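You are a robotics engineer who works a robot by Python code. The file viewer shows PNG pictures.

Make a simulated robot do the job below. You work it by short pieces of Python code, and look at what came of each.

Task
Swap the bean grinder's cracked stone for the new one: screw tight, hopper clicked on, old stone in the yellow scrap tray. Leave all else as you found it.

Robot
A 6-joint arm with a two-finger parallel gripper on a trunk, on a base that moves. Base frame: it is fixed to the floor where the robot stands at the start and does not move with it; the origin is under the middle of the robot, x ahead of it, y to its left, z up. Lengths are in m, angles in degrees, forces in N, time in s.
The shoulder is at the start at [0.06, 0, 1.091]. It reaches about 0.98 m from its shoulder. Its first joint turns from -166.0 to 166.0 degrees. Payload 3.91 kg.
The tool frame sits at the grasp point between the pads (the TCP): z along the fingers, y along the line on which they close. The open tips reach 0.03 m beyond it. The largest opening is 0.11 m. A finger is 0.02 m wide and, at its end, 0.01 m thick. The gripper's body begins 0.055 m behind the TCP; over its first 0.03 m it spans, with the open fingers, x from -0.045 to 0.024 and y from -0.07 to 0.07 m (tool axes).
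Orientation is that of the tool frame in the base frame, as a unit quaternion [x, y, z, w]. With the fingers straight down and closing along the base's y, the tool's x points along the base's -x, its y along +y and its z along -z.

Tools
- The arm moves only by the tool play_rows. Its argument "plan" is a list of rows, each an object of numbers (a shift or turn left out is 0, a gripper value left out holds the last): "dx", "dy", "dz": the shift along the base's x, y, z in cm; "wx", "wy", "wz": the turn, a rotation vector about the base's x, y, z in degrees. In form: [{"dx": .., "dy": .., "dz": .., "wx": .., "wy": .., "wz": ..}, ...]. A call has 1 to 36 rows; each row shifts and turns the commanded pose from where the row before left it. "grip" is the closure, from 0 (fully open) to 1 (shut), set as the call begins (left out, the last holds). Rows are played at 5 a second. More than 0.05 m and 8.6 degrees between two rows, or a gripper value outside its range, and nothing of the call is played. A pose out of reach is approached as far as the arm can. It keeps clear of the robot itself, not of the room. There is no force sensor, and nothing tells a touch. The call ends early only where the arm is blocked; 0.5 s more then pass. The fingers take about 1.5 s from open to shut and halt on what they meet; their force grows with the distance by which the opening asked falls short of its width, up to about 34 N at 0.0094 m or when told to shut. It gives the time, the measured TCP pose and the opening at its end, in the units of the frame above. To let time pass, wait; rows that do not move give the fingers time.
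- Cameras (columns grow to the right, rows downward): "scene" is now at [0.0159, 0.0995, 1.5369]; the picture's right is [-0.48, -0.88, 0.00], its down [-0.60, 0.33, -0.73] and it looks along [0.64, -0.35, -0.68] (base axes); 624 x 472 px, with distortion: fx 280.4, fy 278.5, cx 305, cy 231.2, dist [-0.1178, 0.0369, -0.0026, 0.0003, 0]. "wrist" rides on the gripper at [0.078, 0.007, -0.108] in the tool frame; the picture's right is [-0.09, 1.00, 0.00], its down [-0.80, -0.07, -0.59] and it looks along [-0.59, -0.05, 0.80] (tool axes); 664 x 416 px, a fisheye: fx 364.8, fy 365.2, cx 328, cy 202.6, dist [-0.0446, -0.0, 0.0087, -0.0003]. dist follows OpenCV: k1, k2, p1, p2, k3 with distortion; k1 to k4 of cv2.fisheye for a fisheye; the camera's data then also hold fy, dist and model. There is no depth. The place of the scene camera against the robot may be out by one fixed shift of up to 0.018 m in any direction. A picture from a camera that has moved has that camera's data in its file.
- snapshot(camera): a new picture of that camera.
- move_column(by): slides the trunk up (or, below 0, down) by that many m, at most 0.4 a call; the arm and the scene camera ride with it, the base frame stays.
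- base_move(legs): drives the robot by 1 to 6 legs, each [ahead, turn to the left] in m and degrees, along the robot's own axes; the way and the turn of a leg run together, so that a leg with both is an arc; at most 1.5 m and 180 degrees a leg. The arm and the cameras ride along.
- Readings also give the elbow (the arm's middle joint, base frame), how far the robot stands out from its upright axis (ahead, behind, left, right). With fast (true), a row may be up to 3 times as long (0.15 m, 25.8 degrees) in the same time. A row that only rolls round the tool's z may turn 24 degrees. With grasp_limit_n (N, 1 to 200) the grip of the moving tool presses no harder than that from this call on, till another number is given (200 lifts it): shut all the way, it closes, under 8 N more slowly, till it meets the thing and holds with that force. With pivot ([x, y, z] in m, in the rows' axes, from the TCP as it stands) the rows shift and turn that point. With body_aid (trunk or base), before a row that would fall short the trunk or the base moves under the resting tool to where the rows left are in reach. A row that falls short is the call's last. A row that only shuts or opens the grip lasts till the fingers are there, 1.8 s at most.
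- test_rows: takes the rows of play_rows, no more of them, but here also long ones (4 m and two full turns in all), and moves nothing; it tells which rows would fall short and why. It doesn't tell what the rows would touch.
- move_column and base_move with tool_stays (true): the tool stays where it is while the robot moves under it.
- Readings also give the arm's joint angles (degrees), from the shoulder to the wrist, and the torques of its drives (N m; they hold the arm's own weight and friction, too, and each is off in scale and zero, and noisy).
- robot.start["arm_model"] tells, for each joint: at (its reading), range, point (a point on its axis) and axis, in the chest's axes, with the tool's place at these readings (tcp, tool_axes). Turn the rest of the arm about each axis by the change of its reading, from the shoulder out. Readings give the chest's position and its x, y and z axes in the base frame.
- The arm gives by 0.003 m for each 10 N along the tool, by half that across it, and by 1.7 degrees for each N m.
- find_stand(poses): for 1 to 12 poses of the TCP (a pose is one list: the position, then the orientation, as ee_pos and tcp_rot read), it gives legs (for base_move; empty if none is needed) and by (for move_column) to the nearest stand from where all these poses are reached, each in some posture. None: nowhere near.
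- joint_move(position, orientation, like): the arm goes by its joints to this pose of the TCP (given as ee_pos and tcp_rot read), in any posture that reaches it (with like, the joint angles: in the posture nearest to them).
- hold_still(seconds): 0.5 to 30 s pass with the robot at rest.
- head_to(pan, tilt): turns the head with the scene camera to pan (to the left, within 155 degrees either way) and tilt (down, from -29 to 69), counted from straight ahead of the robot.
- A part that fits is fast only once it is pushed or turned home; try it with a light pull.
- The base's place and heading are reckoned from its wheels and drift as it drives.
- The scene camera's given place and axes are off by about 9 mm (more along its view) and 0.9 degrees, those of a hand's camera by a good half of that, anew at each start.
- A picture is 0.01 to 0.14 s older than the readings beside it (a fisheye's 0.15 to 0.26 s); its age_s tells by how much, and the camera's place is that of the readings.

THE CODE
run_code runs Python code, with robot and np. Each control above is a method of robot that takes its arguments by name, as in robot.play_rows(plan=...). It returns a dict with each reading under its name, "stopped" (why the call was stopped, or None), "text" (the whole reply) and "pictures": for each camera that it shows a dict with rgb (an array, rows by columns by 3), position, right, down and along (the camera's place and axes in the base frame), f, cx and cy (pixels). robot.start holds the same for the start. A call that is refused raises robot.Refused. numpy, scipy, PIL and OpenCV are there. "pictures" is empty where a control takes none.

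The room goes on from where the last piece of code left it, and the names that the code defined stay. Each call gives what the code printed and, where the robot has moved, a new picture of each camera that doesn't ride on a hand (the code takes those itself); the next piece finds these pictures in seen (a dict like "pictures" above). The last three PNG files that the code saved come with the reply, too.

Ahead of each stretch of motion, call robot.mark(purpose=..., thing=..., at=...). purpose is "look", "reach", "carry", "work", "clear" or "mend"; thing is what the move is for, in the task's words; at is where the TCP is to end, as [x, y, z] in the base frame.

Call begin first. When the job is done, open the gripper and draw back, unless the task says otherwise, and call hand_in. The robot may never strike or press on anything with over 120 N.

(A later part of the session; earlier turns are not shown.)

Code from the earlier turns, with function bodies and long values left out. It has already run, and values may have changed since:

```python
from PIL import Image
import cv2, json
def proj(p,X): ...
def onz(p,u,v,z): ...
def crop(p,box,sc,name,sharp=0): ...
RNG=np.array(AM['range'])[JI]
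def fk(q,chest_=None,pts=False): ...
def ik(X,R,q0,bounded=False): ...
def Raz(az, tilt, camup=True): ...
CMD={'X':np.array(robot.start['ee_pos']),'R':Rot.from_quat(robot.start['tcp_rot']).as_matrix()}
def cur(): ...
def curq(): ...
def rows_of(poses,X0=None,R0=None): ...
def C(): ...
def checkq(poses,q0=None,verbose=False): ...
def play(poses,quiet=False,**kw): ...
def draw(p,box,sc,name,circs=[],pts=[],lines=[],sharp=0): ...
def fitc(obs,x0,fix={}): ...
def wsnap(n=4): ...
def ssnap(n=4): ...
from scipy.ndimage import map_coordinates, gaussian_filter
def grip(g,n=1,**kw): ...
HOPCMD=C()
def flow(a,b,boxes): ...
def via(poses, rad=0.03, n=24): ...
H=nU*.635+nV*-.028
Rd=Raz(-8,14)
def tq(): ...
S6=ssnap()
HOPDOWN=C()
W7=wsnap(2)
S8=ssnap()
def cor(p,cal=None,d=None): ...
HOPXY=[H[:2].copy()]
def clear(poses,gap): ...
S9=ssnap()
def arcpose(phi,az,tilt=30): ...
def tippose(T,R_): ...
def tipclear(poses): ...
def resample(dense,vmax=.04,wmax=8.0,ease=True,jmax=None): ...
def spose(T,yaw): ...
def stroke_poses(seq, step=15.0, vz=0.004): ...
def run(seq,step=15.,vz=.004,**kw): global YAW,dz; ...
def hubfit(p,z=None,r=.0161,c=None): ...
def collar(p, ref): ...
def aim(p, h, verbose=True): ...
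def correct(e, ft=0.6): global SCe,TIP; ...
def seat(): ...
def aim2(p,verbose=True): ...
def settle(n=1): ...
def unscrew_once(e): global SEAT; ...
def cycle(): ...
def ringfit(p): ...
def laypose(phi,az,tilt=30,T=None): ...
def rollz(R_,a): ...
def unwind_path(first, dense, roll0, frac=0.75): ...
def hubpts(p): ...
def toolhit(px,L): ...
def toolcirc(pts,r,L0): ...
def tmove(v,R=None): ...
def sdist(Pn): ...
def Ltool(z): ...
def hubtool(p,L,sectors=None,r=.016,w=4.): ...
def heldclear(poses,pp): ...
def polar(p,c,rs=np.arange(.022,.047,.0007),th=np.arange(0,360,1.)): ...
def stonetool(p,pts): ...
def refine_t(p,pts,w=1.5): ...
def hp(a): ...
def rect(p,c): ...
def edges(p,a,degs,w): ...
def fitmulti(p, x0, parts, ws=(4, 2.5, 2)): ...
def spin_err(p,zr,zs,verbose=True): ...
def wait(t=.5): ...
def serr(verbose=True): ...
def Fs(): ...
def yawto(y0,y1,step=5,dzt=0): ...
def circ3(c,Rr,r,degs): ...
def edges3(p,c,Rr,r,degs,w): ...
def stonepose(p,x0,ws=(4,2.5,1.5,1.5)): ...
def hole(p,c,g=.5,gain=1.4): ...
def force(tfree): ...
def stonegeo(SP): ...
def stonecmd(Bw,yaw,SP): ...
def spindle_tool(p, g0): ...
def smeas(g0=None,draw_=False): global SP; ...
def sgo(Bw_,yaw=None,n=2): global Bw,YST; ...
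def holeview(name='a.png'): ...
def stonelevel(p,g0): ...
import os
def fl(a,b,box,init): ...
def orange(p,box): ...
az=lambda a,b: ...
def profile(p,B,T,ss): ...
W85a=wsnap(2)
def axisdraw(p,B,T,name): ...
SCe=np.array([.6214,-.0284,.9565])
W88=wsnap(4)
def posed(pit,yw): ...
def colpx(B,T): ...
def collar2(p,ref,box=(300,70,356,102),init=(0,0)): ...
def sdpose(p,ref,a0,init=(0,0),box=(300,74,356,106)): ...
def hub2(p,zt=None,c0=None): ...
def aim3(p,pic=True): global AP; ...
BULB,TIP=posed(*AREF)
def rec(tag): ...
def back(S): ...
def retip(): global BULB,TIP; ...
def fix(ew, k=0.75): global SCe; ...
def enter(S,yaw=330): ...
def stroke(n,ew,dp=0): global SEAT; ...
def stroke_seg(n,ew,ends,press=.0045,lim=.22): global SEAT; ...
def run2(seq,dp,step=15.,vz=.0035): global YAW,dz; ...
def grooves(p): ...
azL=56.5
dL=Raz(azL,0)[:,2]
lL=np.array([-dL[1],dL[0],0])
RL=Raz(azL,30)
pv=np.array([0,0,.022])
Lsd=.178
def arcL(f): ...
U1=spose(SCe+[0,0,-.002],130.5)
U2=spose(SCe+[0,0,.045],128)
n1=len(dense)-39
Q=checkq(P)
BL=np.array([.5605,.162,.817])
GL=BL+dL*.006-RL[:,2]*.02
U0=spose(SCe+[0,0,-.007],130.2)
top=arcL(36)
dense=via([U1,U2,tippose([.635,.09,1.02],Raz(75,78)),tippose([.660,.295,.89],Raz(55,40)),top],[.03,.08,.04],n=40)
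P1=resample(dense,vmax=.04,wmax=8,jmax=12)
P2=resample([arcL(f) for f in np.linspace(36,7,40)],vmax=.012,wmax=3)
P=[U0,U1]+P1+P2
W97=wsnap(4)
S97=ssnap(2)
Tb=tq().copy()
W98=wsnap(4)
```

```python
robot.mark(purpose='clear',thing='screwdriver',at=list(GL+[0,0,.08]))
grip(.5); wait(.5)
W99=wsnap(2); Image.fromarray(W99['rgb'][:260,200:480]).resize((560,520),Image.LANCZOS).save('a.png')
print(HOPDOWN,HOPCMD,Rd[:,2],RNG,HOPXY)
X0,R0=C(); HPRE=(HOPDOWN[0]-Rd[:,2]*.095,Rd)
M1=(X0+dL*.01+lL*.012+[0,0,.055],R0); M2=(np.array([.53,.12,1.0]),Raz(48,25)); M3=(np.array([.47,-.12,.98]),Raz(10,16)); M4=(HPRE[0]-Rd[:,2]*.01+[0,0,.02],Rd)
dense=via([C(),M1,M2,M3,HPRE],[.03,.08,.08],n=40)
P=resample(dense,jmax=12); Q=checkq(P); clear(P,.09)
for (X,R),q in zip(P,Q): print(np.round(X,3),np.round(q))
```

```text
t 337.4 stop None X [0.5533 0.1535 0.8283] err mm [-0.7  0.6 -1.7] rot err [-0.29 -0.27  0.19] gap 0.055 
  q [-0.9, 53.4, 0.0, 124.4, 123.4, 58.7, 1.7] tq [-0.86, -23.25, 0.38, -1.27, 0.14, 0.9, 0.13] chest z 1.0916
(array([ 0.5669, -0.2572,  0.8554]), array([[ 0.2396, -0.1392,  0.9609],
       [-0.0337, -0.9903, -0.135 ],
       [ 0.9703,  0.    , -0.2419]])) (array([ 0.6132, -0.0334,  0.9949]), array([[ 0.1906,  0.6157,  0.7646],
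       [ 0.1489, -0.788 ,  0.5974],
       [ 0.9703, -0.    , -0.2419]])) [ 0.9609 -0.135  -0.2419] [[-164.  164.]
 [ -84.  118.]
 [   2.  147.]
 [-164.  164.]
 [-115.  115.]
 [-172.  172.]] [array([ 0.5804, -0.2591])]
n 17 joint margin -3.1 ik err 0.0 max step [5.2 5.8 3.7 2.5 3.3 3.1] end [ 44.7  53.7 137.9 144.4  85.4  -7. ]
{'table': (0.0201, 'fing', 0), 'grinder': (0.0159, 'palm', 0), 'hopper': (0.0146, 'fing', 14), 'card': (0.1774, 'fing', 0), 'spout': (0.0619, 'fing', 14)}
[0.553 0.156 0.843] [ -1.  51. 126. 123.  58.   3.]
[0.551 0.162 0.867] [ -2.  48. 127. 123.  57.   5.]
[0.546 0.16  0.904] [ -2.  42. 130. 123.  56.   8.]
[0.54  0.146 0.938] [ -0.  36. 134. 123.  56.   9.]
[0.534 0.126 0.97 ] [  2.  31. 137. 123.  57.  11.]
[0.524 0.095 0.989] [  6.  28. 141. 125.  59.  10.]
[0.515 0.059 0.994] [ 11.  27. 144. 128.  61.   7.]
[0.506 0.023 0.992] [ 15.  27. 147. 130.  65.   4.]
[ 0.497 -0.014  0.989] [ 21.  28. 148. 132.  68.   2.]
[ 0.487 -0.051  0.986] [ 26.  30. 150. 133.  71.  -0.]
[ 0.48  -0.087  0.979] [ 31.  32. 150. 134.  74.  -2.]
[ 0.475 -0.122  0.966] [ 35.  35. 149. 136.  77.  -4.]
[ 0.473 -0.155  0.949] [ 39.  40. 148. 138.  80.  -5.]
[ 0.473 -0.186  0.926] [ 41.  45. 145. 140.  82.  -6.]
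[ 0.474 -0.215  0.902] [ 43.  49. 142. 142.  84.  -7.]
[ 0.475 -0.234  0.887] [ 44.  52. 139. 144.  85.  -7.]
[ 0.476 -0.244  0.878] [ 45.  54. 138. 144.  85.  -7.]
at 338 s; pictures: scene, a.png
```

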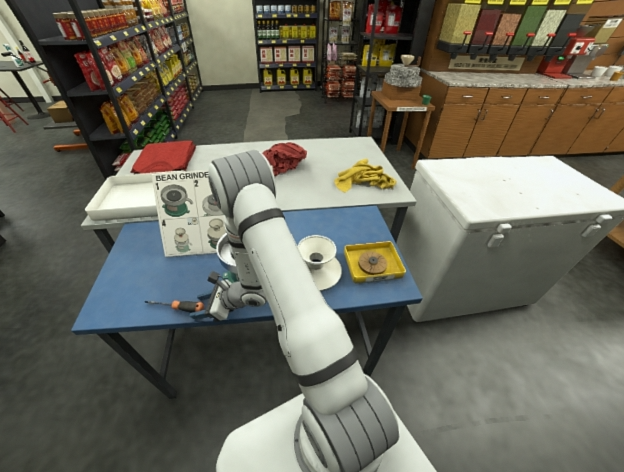

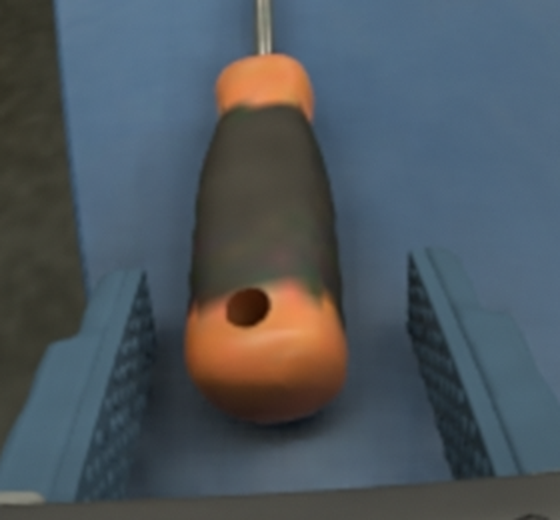

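```python
M2=(np.array([.555,.12,1.02]),Raz(48,30)); M3=(np.array([.52,-.10,1.02]),Raz(12,26)); M4=(np.array([.468,-.225,.935]),Raz(-6,17))
dense=via([C(),M1,M2,M3,M4,HPRE],[.03,.08,.08,.04],n=40)
P=resample(dense,jmax=12); Q=checkq(P); clear(P,.09); clear(P[4:],.09)
for (X,R),q in zip(P,Q): print(np.round(X,3),np.round(q))
print(robot.test_rows(plan=rows_of(P))['text'][:600])
```

```text
n 18 joint margin 1.3 ik err 0.0 max step [4.4 7.3 2.7 3.4 6.2 4.5] end [ 44.7  53.7 137.9 144.4  85.4  -7. ]
{'table': (0.0203, 'fing', 0), 'grinder': (0.0136, 'palm', 3), 'hopper': (0.022, 'fing', 15), 'card': (0.1775, 'fing', 0), 'spout': (0.0661, 'fing', 13)}
{'table': (0.049, 'palm', 13), 'grinder': (0.0204, 'palm', 0), 'hopper': (0.022, 'fing', 11), 'card': (0.1919, 'fing', 13), 'spout': (0.0661, 'fing', 9)}
[0.553 0.156 0.843] [ -1.  51. 126. 123.  58.   3.]
[0.551 0.162 0.867] [ -2.  47. 127. 123.  57.   5.]
[0.55  0.16  0.905] [ -2.  41. 130. 122.  55.   9.]
[0.552 0.148 0.941] [ -1.  35. 131. 121.  52.  13.]
[0.553 0.132 0.976] [  1.  30. 133. 119.  50.  18.]
[0.551 0.106 1.004] [  3.  25. 135. 119.  49.  20.]
[0.547 0.07  1.017] [  7.  22. 137. 121.  48.  20.]
[0.541 0.032 1.02 ] [ 11.  21. 140. 124.  49.  18.]
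[ 0.535 -0.005  1.02 ] [ 16.  20. 142. 128.  50.  16.]
[ 0.529 -0.043  1.019] [ 20.  20. 143. 131.  51.  14.]
[ 0.521 -0.08   1.013] [ 24.  21. 144. 134.  53.  11.]
[ 0.511 -0.116  1.002] [ 29.  24. 145. 137.  57.   8.]
[ 0.5   -0.149  0.986] [ 33.  28. 146. 140.  63.   4.]
[ 0.487 -0.179  0.966] [ 38.  33. 146. 142.  69.   0.]
[ 0.476 -0.208  0.944] [ 42.  39. 145. 143.  75.  -2.]
[ 0.472 -0.231  0.914] [ 44.  46. 142. 144.  81.  -5.]
[ 0.474 -0.24   0.891] [ 45.  51. 139. 144.  84.  -6.]
[ 0.476 -0.244  0.878] [ 45.  54. 138. 144.  85.  -7.]
every row is in reach
at 338 s; pictures: scene
```

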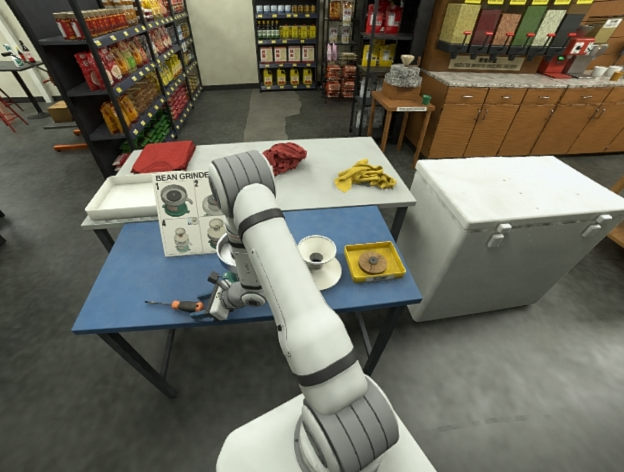

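```python
M1=(X0+dL*.012+lL*.016+[0,0,.06],R0); M2=(np.array([.548,.135,1.02]),Raz(50,31)); M3=(np.array([.522,-.10,1.025]),Raz(12,29)); M4=(np.array([.470,-.228,.94]),Raz(-6,19))
dense=via([C(),M1,M2,M3,M4,HPRE],[.03,.08,.08,.04],n=40)
P=resample(dense,jmax=12); Q=checkq(P); clear(P,.09)
robot.mark(purpose='reach',thing='hopper',at=list(HOPDOWN[0]))
play(P+[P[-1]]*2,grip=.2)
W100=wsnap(4); S100=ssnap(4); Image.fromarray(W100['rgb']).resize((1328,832),Image.LANCZOS).save('a.png')
for n in ('W1','W2','W3a','W3','W4','W5','W6','W7'): print(n,globals()[n]['X'])
```

```text
n 18 joint margin 1.8 ik err 0.0 max step [4.5 8.2 2.5 3.7 7.6 5.1] end [ 44.7  53.7 137.9 144.4  85.4  -7. ]
{'table': (0.0205, 'fing', 0), 'grinder': (0.0165, 'palm', 0), 'hopper': (0.0218, 'fing', 15), 'card': (0.1781, 'fing', 0), 'spout': (0.0666, 'fing', 13)}
clock: 342.2
ee_pos: [0.4764, -0.2377, 0.9289]
tcp_rot: [0.781, -0.044, 0.621, 0.037]
finger_gap: 0.0888
joint angles: [44.6, 45.0, 0.0, 141.5, 142.7, 82.2, -4.3]
joint torques: [-0.04, -17.79, 0.36, 0.37, 0.43, 0.01, 0.04]
elbow: [0.2811, -0.2164, 1.3484]
joints allow a turn about the tool's z of: [170.0, -160.0]
trunk travel left (down, up): [-0.518, 0.092]
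robot x, y, heading: [0.0019, -0.0021, 0.2]
stands out: [0.513, 0.26, 0.263, 0.299]
chest position: [0.0003, -0.0006, 1.0916]
chest axes: [[1.0, 0.0001, 0.0002], [-0.0001, 1.0, -0.0001], [-0.0002, 0.0001, 1.0]]
head pan, tilt: [-28.6, 43.2]
stopped in row 18: the arm was blocked; the commanded pose is now the measured one
t 342.2 stop stopped in row 18: the arm was blocked; the commanded pose is now the measured one X [ 0.4764 -0.2377  0.9289] err mm [ 0.7  6.7 50.5] rot err [-0.3  -0.96  1.41] gap 0.0888 
  q [44.6, 45.0, 0.0, 141.5, 142.7, 82.2, -4.3] tq [-0.04, -17.79, 0.36, 0.37, 0.43, 0.01, 0.04] chest z 1.0916
W1 [ 0.482  -0.2002  1.0598]
W2 [ 0.5605 -0.0785  1.011 ]
W3a [ 0.6141 -0.0324  0.9939]
W3 [ 0.6151 -0.0335  0.9968]
W4 [ 0.6142 -0.0343  1.0032]
W5 [ 0.5666 -0.2578  0.8876]
W6 [ 0.566  -0.2563  0.8562]
W7 [ 0.5657 -0.2577  0.8551]
at 342 s; pictures: scene, a.png
```

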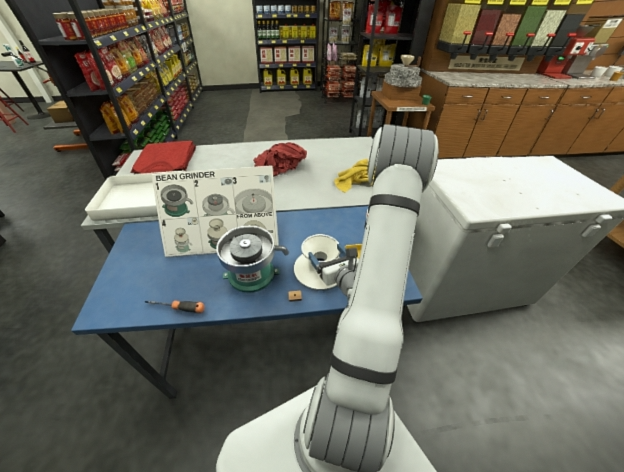

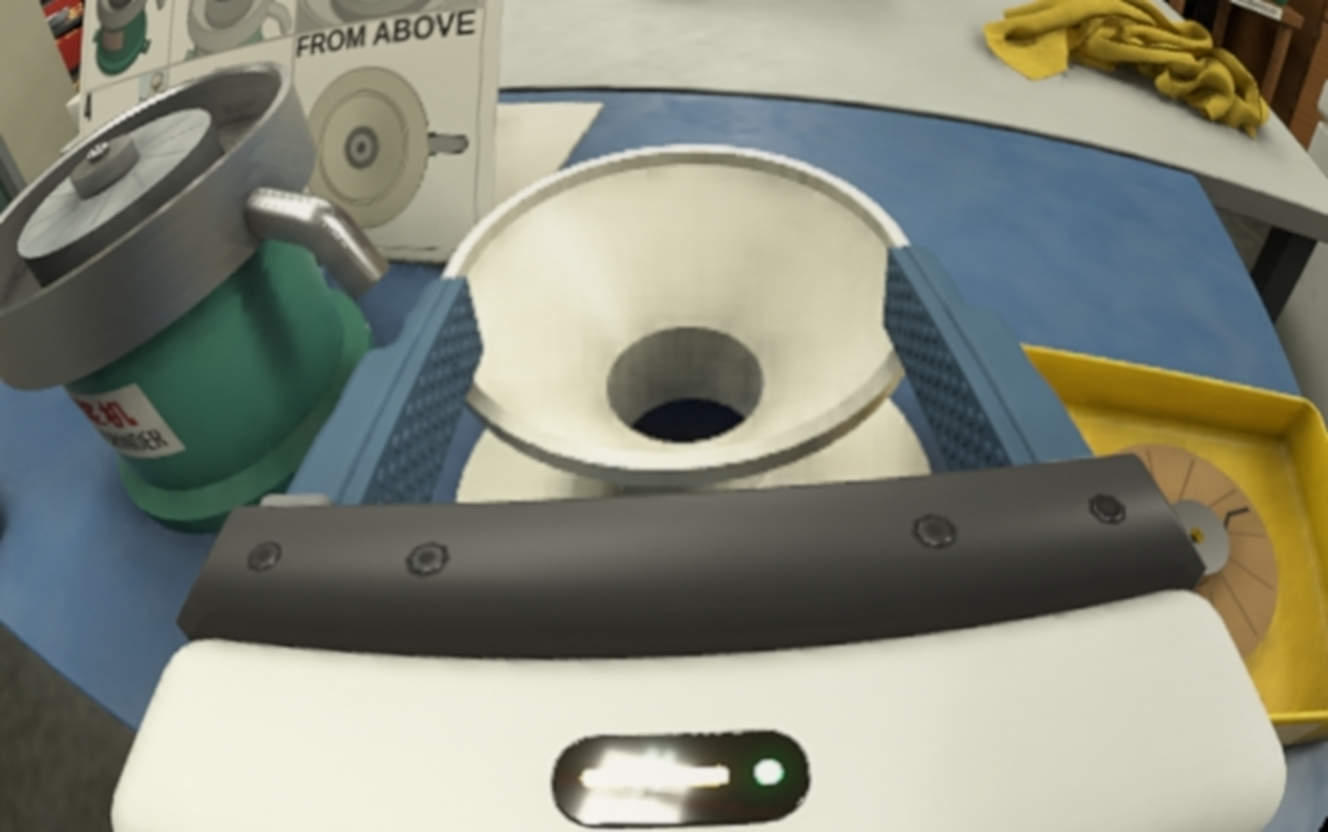

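```python
CMD['X'],CMD['R']=cur()
crop(S100,(210,200,420,320),7,'t1.png');crop(S97,(210,200,420,320),7,'t2.png')
Image.fromarray(np.vstack([np.array(Image.open('t2.png')),np.array(Image.open('t1.png'))])).save('a.png');os.remove('t1.png');os.remove('t2.png')
flow(S97,S100,{'funnel':(294,232,322,250),'lid':(290,256,312,290),'block':(283,286,306,304),'grinder':(222,228,270,275),'card':(160,175,270,225),'cloth':(255,140,310,170)})
draw(cor(W100),(180,40,500,270),4,'b.png',circs=[(H[0],H[1],.9125,.0625),(H[0],H[1],.81,.089)])
print(H, S97['position'],S100['position'],S97['along'],S100['along'])
for X,R in P[-5:]:
    q=ik(X,R,curq())[0]; print(np.round(X,3),np.round(q,1),np.round(fk(q,pts=True)[2],3).tolist())
print(robot.start['text'][:1500])
```

```text
funnel [ 5.87 -1.76] 0.946
lid fail
block [-6.47 -4.98] 0.399
grinder [0.52 0.46] 0.315
card [-0.19 -0.35] 0.384
cloth [-0.1   0.09] 0.905
[ 0.5804 -0.2591  0.    ] [0.0158 0.0996 1.5369] [0.0159 0.0997 1.5369] [ 0.6402 -0.3494 -0.6841] [ 0.6402 -0.3495 -0.6841]
[ 0.489 -0.182  0.971] [ 37.3  30.8 145.2 141.2  64.2   2.3] [[0.06, -0.001, 0.932], [0.06, -0.001, 1.092], [0.249, -0.144, 1.416], [0.286, -0.172, 1.301], [0.3, -0.183, 1.05], [0.364, -0.182, 1.023]]
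[ 0.477 -0.212  0.948] [ 41.5  36.8 144.4 142.6  70.9  -1. ] [[0.06, -0.001, 0.932], [0.06, -0.001, 1.092], [0.262, -0.179, 1.39], [0.289, -0.203, 1.27], [0.285, -0.199, 1.019], [0.351, -0.203, 0.995]]
[ 0.473 -0.233  0.916] [ 44.   44.9 141.9 143.7  78.4  -4.3] [[0.06, -0.001, 0.932], [0.06, -0.001, 1.092], [0.283, -0.215, 1.348], [0.3, -0.231, 1.226], [0.278, -0.211, 0.976], [0.345, -0.218, 0.956]]
[ 0.474 -0.241  0.892] [ 44.5  50.7 139.4 144.2  83.1  -6.1] [[0.06, -0.001, 0.932], [0.06, -0.001, 1.092], [0.298, -0.234, 1.316], [0.31, -0.246, 1.193], [0.278, -0.215, 0.945], [0.345, -0.224, 0.927]]
[ 0.476 -0.244  0.878] [ 44.7  53.7 137.9 144.4  85.4  -6.9] [[0.06, -0.001, 0.932], [0.06, -0.001, 1.092], [0.305, -0.243, 1.298], [0.315, -0.252, 1.174], [0.279, -0.217, 0.928], [0.346, -0.226, 0.911]]
clock: 0.0
ee_pos: [0.2981, -0.3683, 1.1526]
tcp_rot: [0.0, 1.0, 0.0, 0.0]
finger_gap: 0.1104
joint angles: [57.1, 7.4, 0.0, 108.2, 0.0, 64.4, -57.1]
joint torques: [-0.4, -14.52, 0.4, -7.74, -0.01, -0.12, 0.09]
elbow: [0.1095, -0.0764, 1.4825]
trunk travel left (down, up): [-0.516, 0.094]
robot x, y, heading: [0.0019, -0.0021, 0.2]
stands out: [0.353, 0.26, 0.263, 0.439]
chest position: [0.0011, -0.0004, 1.091]
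chest axes: [[1.0, 0.0, 0.0], [0.0, 1.0, 0.0], [0.0, 0.0, 1.0]]
head pan, tilt: [-28.6, 43.2]
at 342 s; pictures: a.png, b.png
```

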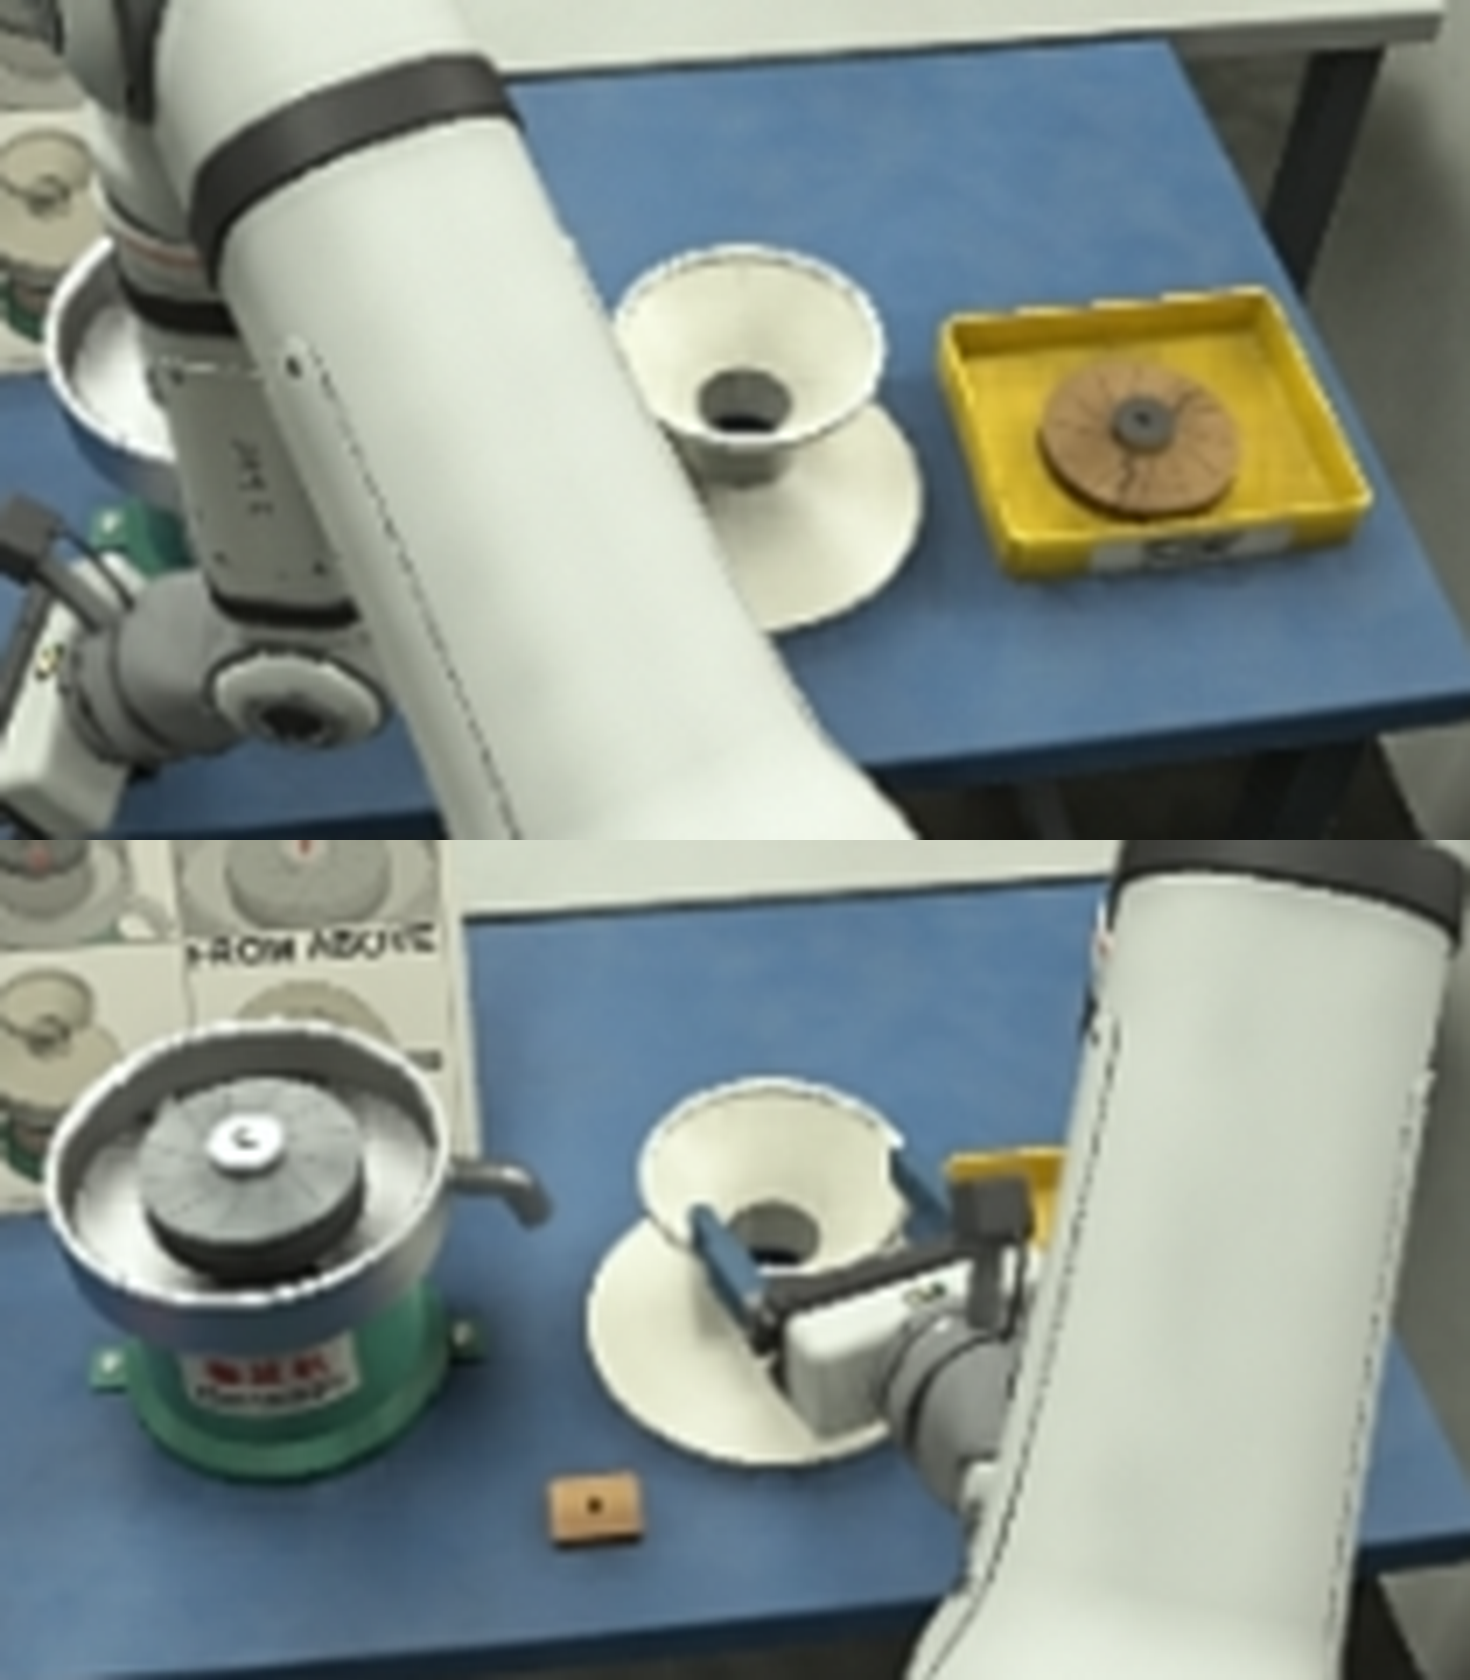

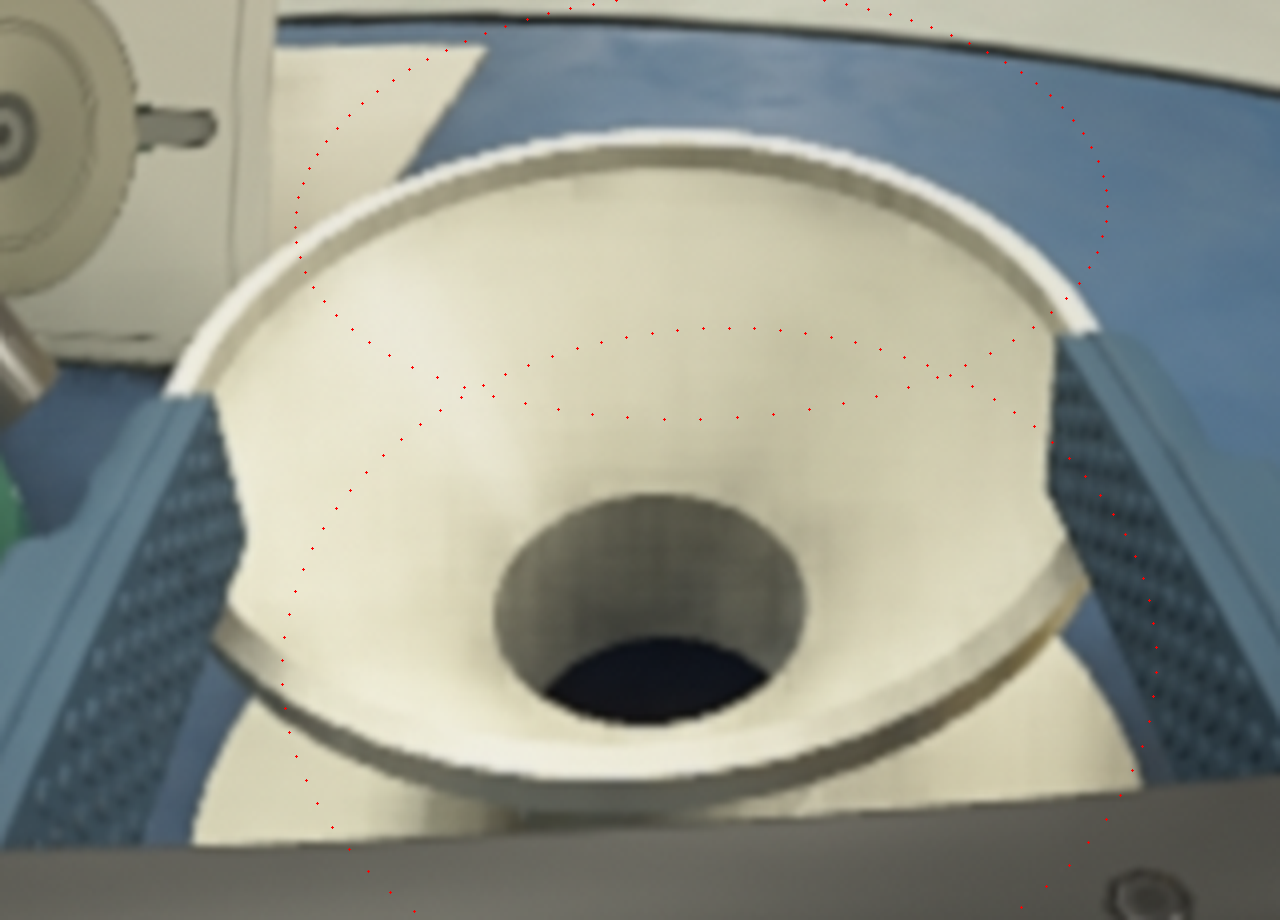

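```python
for nm,p in (('S8',S8),('S9',S9),('S97',S97),('S100',S100)):
    print(nm,proj(cor(p),np.array([H[0],H[1],.9125])))
print('funnel centre before',onz(cor(S97),210+748/7-.5,200+343/7-.5,.9125),' now',onz(cor(S100),210+771/7-.5,200+(1175-840)/7-.5,.9125))
ims=[]
for p in (S6,S8,S9,S100):
    draw(cor(p),(275,215,365,305),5,'t1.png',circs=[(H[0],H[1],.9125,.0625),(H[0],H[1],.81,.089)]); ims.append(np.array(Image.open('t1.png')))
Image.fromarray(np.hstack(ims)).save('a.png'); os.remove('t1.png')
draw(cor(W88),(400,0,600,140),6,'b.png',circs=[(H[0],H[1],.9125,.0625),(H[0],H[1],.81,.089)])
```

```text
S8 [[316.7617 235.3977]]
S9 [[316.786  235.4189]]
S97 [[316.7628 235.428 ]]
S100 [[316.785  235.3998]]
funnel centre before [ 0.5291 -0.2275  0.9125]  now [ 0.5287 -0.2393  0.9125]
at 342 s; pictures: a.png, b.png
```

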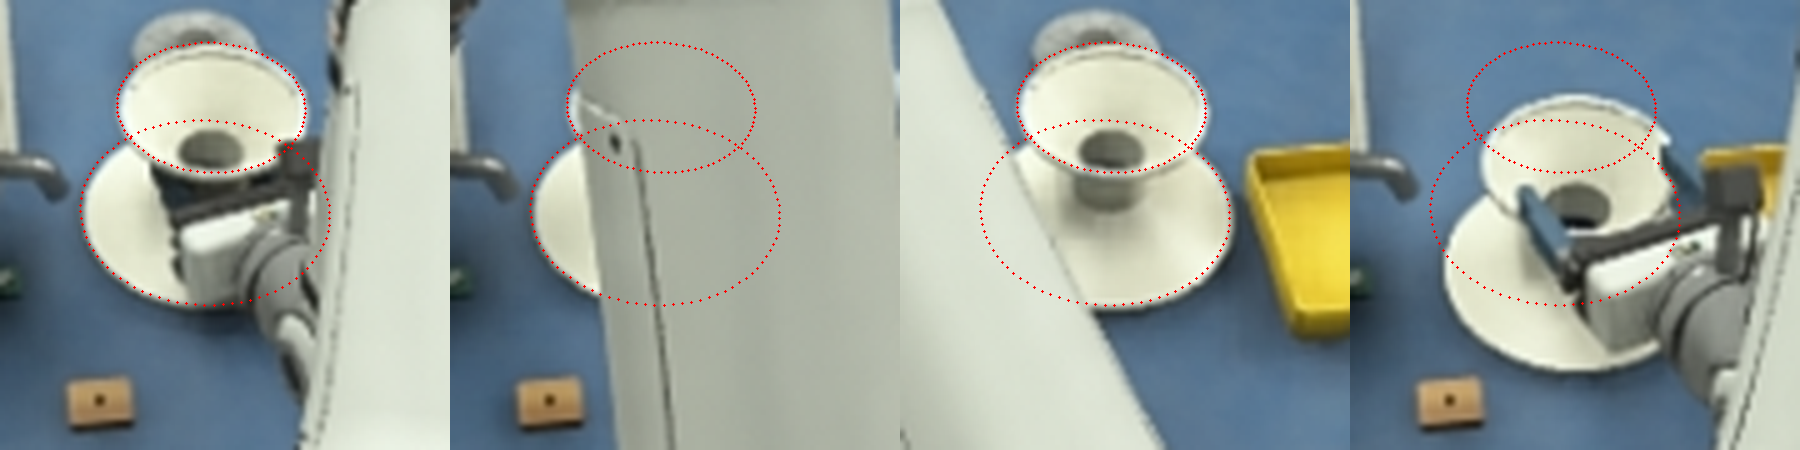

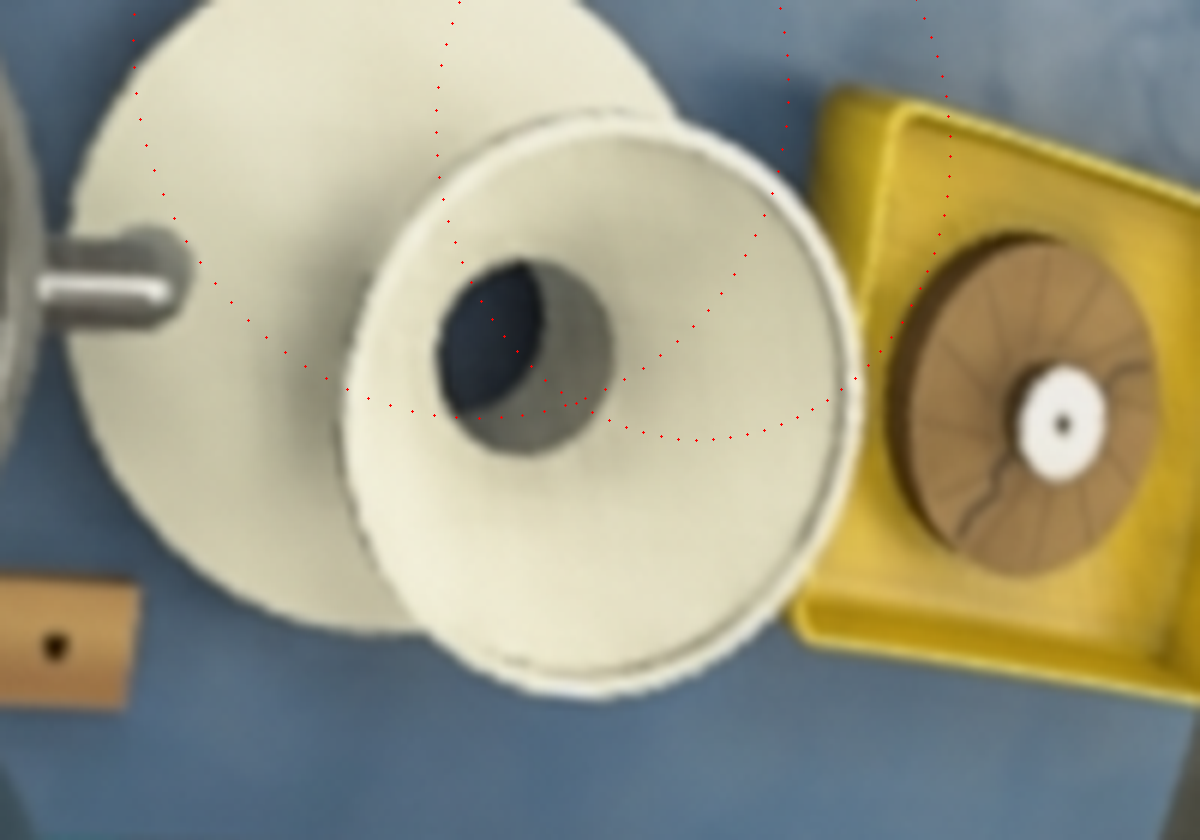

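```python
ims=[]
for nm in ('S35','S37','S38','S55','S57','S65','S67','S75'):
    draw(cor(globals()[nm]),(275,215,365,305),5,'t1.png',circs=[(H[0],H[1],.9125,.0625),(H[0],H[1],.81,.089)]); im=np.array(Image.open('t1.png')).copy(); cv2.putText(im,nm,(5,25),0,.9,(255,0,0),2); ims.append(im)
Image.fromarray(np.vstack([np.hstack(ims[:4]),np.hstack(ims[4:])])).save('a.png'); os.remove('t1.png')
ims=[]
for k in range(40,56):
    p=globals()[f'W{k}']; im=np.array(Image.fromarray(p['rgb']).resize((442,277))).copy(); cv2.putText(im,f"W{k} {np.round(p['X'],2)}",(5,20),0,.55,(255,0,0),2); ims.append(im)
Image.fromarray(np.vstack([np.hstack(ims[i:i+4]) for i in range(0,16,4)])).save('b.png')
```

```text
at 342 s; pictures: a.png, b.png
```

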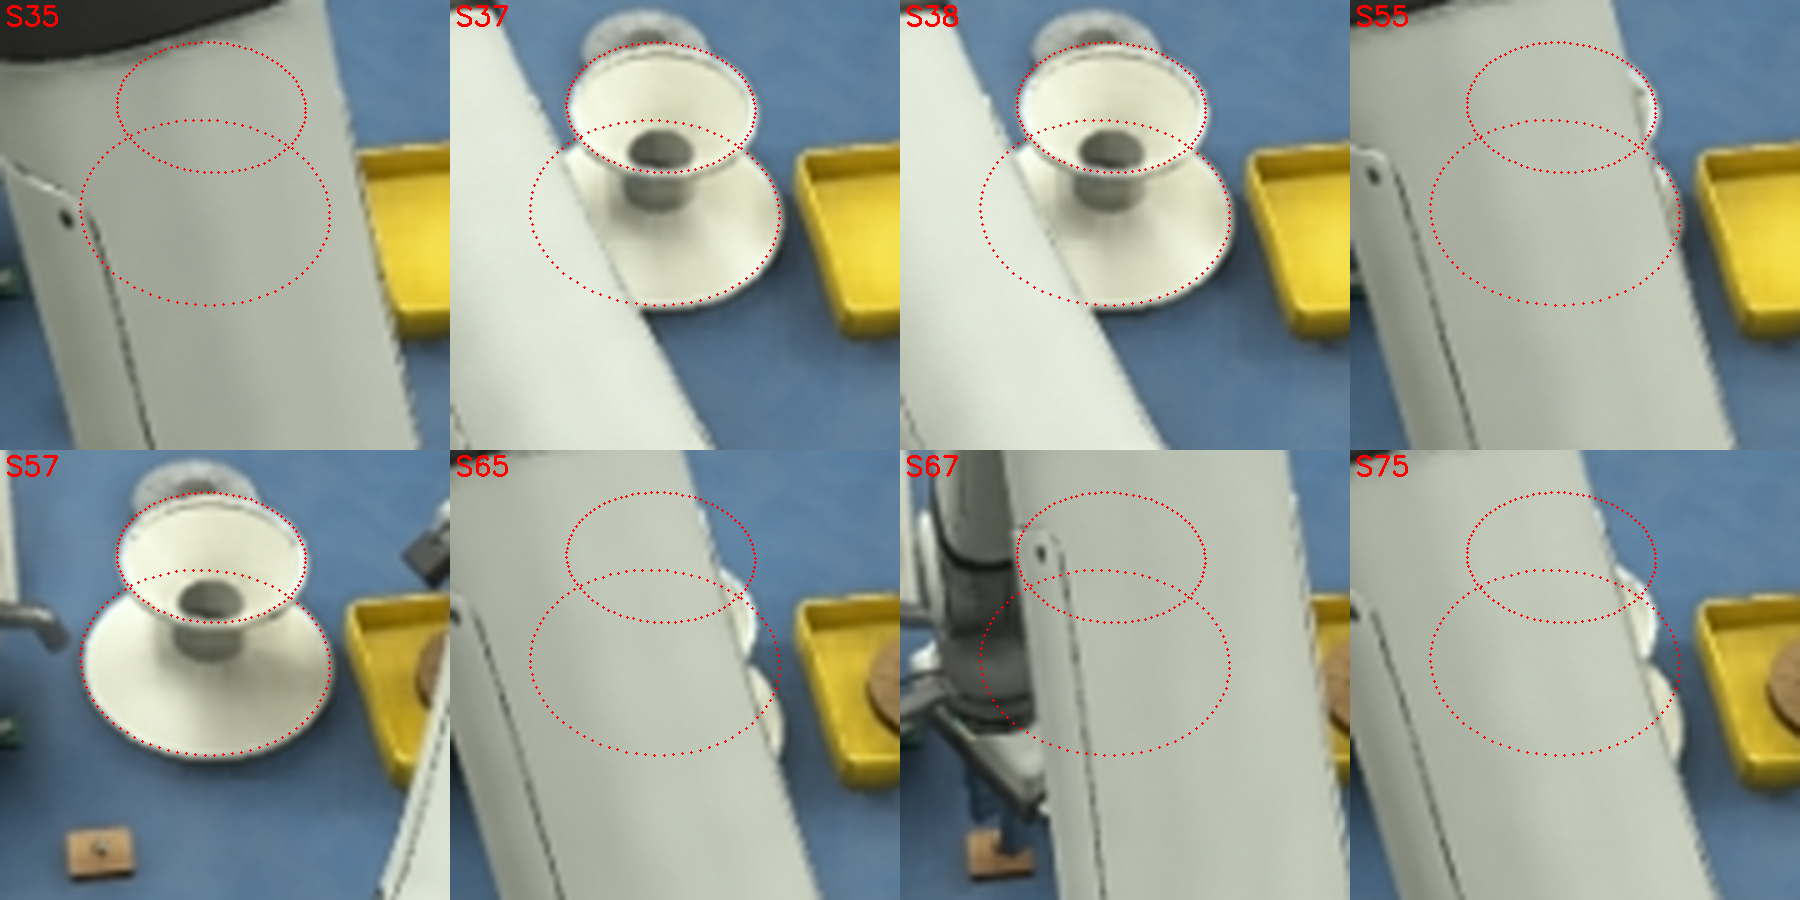

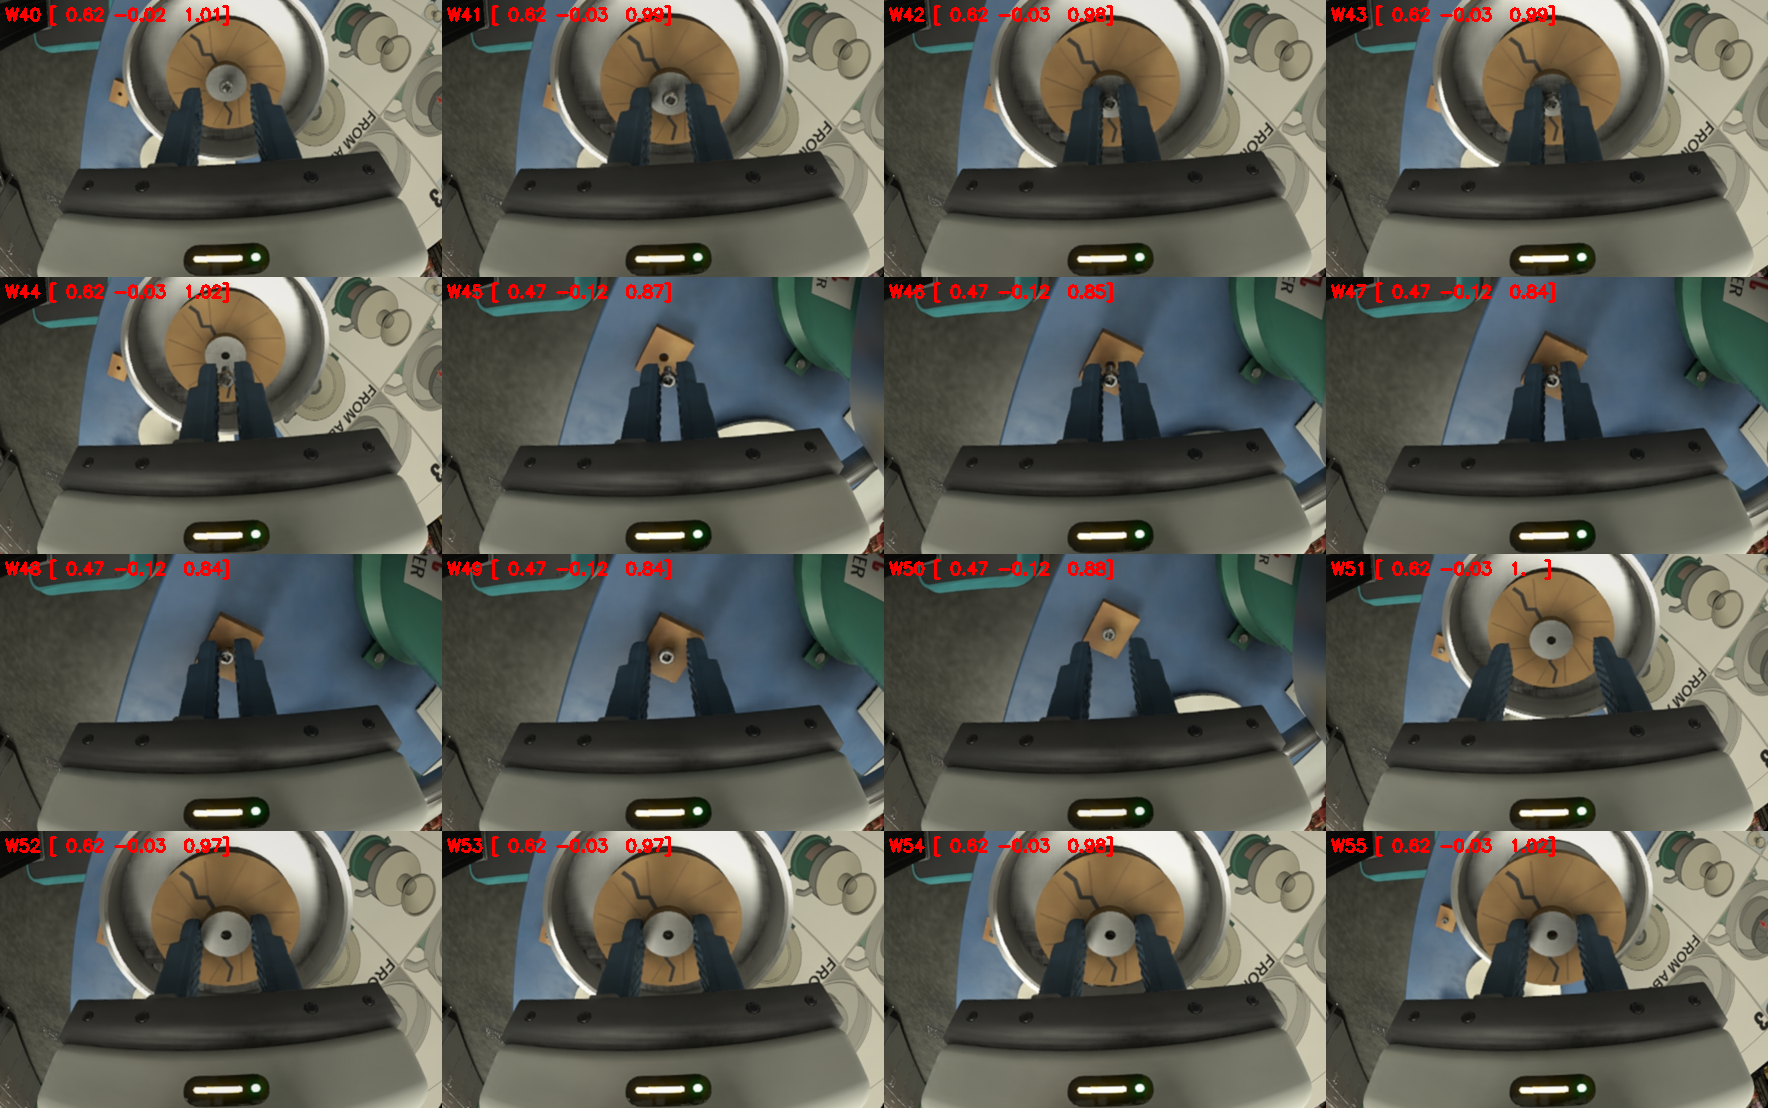

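```python
def rimpts(p,a,degs,w):
    q=cor(p); th=np.radians(degs); f=lambda t:proj(q,np.c_[a[0]+a[3]*np.cos(t),a[1]+a[3]*np.sin(t),np.full(len(t),a[2])]); uv=f(th); t=f(th+.01)-uv; t/=np.linalg.norm(t,axis=1)[:,None]; g=p['rgb'].astype(float); out=[]
    for u,tt in zip(uv,t):
        n=np.array([-tt[1],tt[0]]); s=np.arange(-w-.5,w+.51,.1); xy=u+s[:,None]*n
        pr=np.array([map_coordinates(g[...,k],[xy[:,1],xy[:,0]],order=3,mode='nearest') for k in range(3)]).T
        d=np.linalg.norm(pr[10:]-pr[:-10],axis=1); out.append(u+n*s[5:-5][np.argmax(d)])
    return np.array(out)
man=np.array([(170,392),(300,225),(480,152),(680,127),(860,160),(1000,235),(1095,328),(215,628),(400,740),(600,778),(800,745),(950,660),(1080,560)])/4+[180,40]-.5
a,r=fitc([(W100,man[:7])],[.529,-.239,.9125,.0625],{'z':.9125,'r':.0625}); print(a,r)
a2,r=fitc([(W100,man)],a,{}); print(a2,r)
a3,r=fitc([(W100,man)],a,{'z':.9125}); print(a3,r)
draw(cor(W100),(180,40,500,270),4,'b.png',circs=[a3,(a3[0],a3[1],.81,.089)])
draw(cor(S100),(275,215,365,305),10,'a.png',circs=[a3,(a3[0],a3[1],.81,.089)])
# the same fit on the picture taken as I let the hopper go, when its place was known
m7=np.array([(783,490),(800,462),(850,432),(1160,432),(1205,465),(1213,490)])-[664,416]
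draw(cor(W7),(100,0,570,260),3,'c.png',circs=[(H[0],H[1],.9125,.0625)])
```

```text
[ 0.5293 -0.2402  0.9125  0.0625] 1.42
[ 0.4003 -0.2301  1.0178  0.0054] 1.52
[ 0.5308 -0.2406  0.9125  0.0614] 1.52
at 342 s; pictures: b.png, a.png, c.png
```

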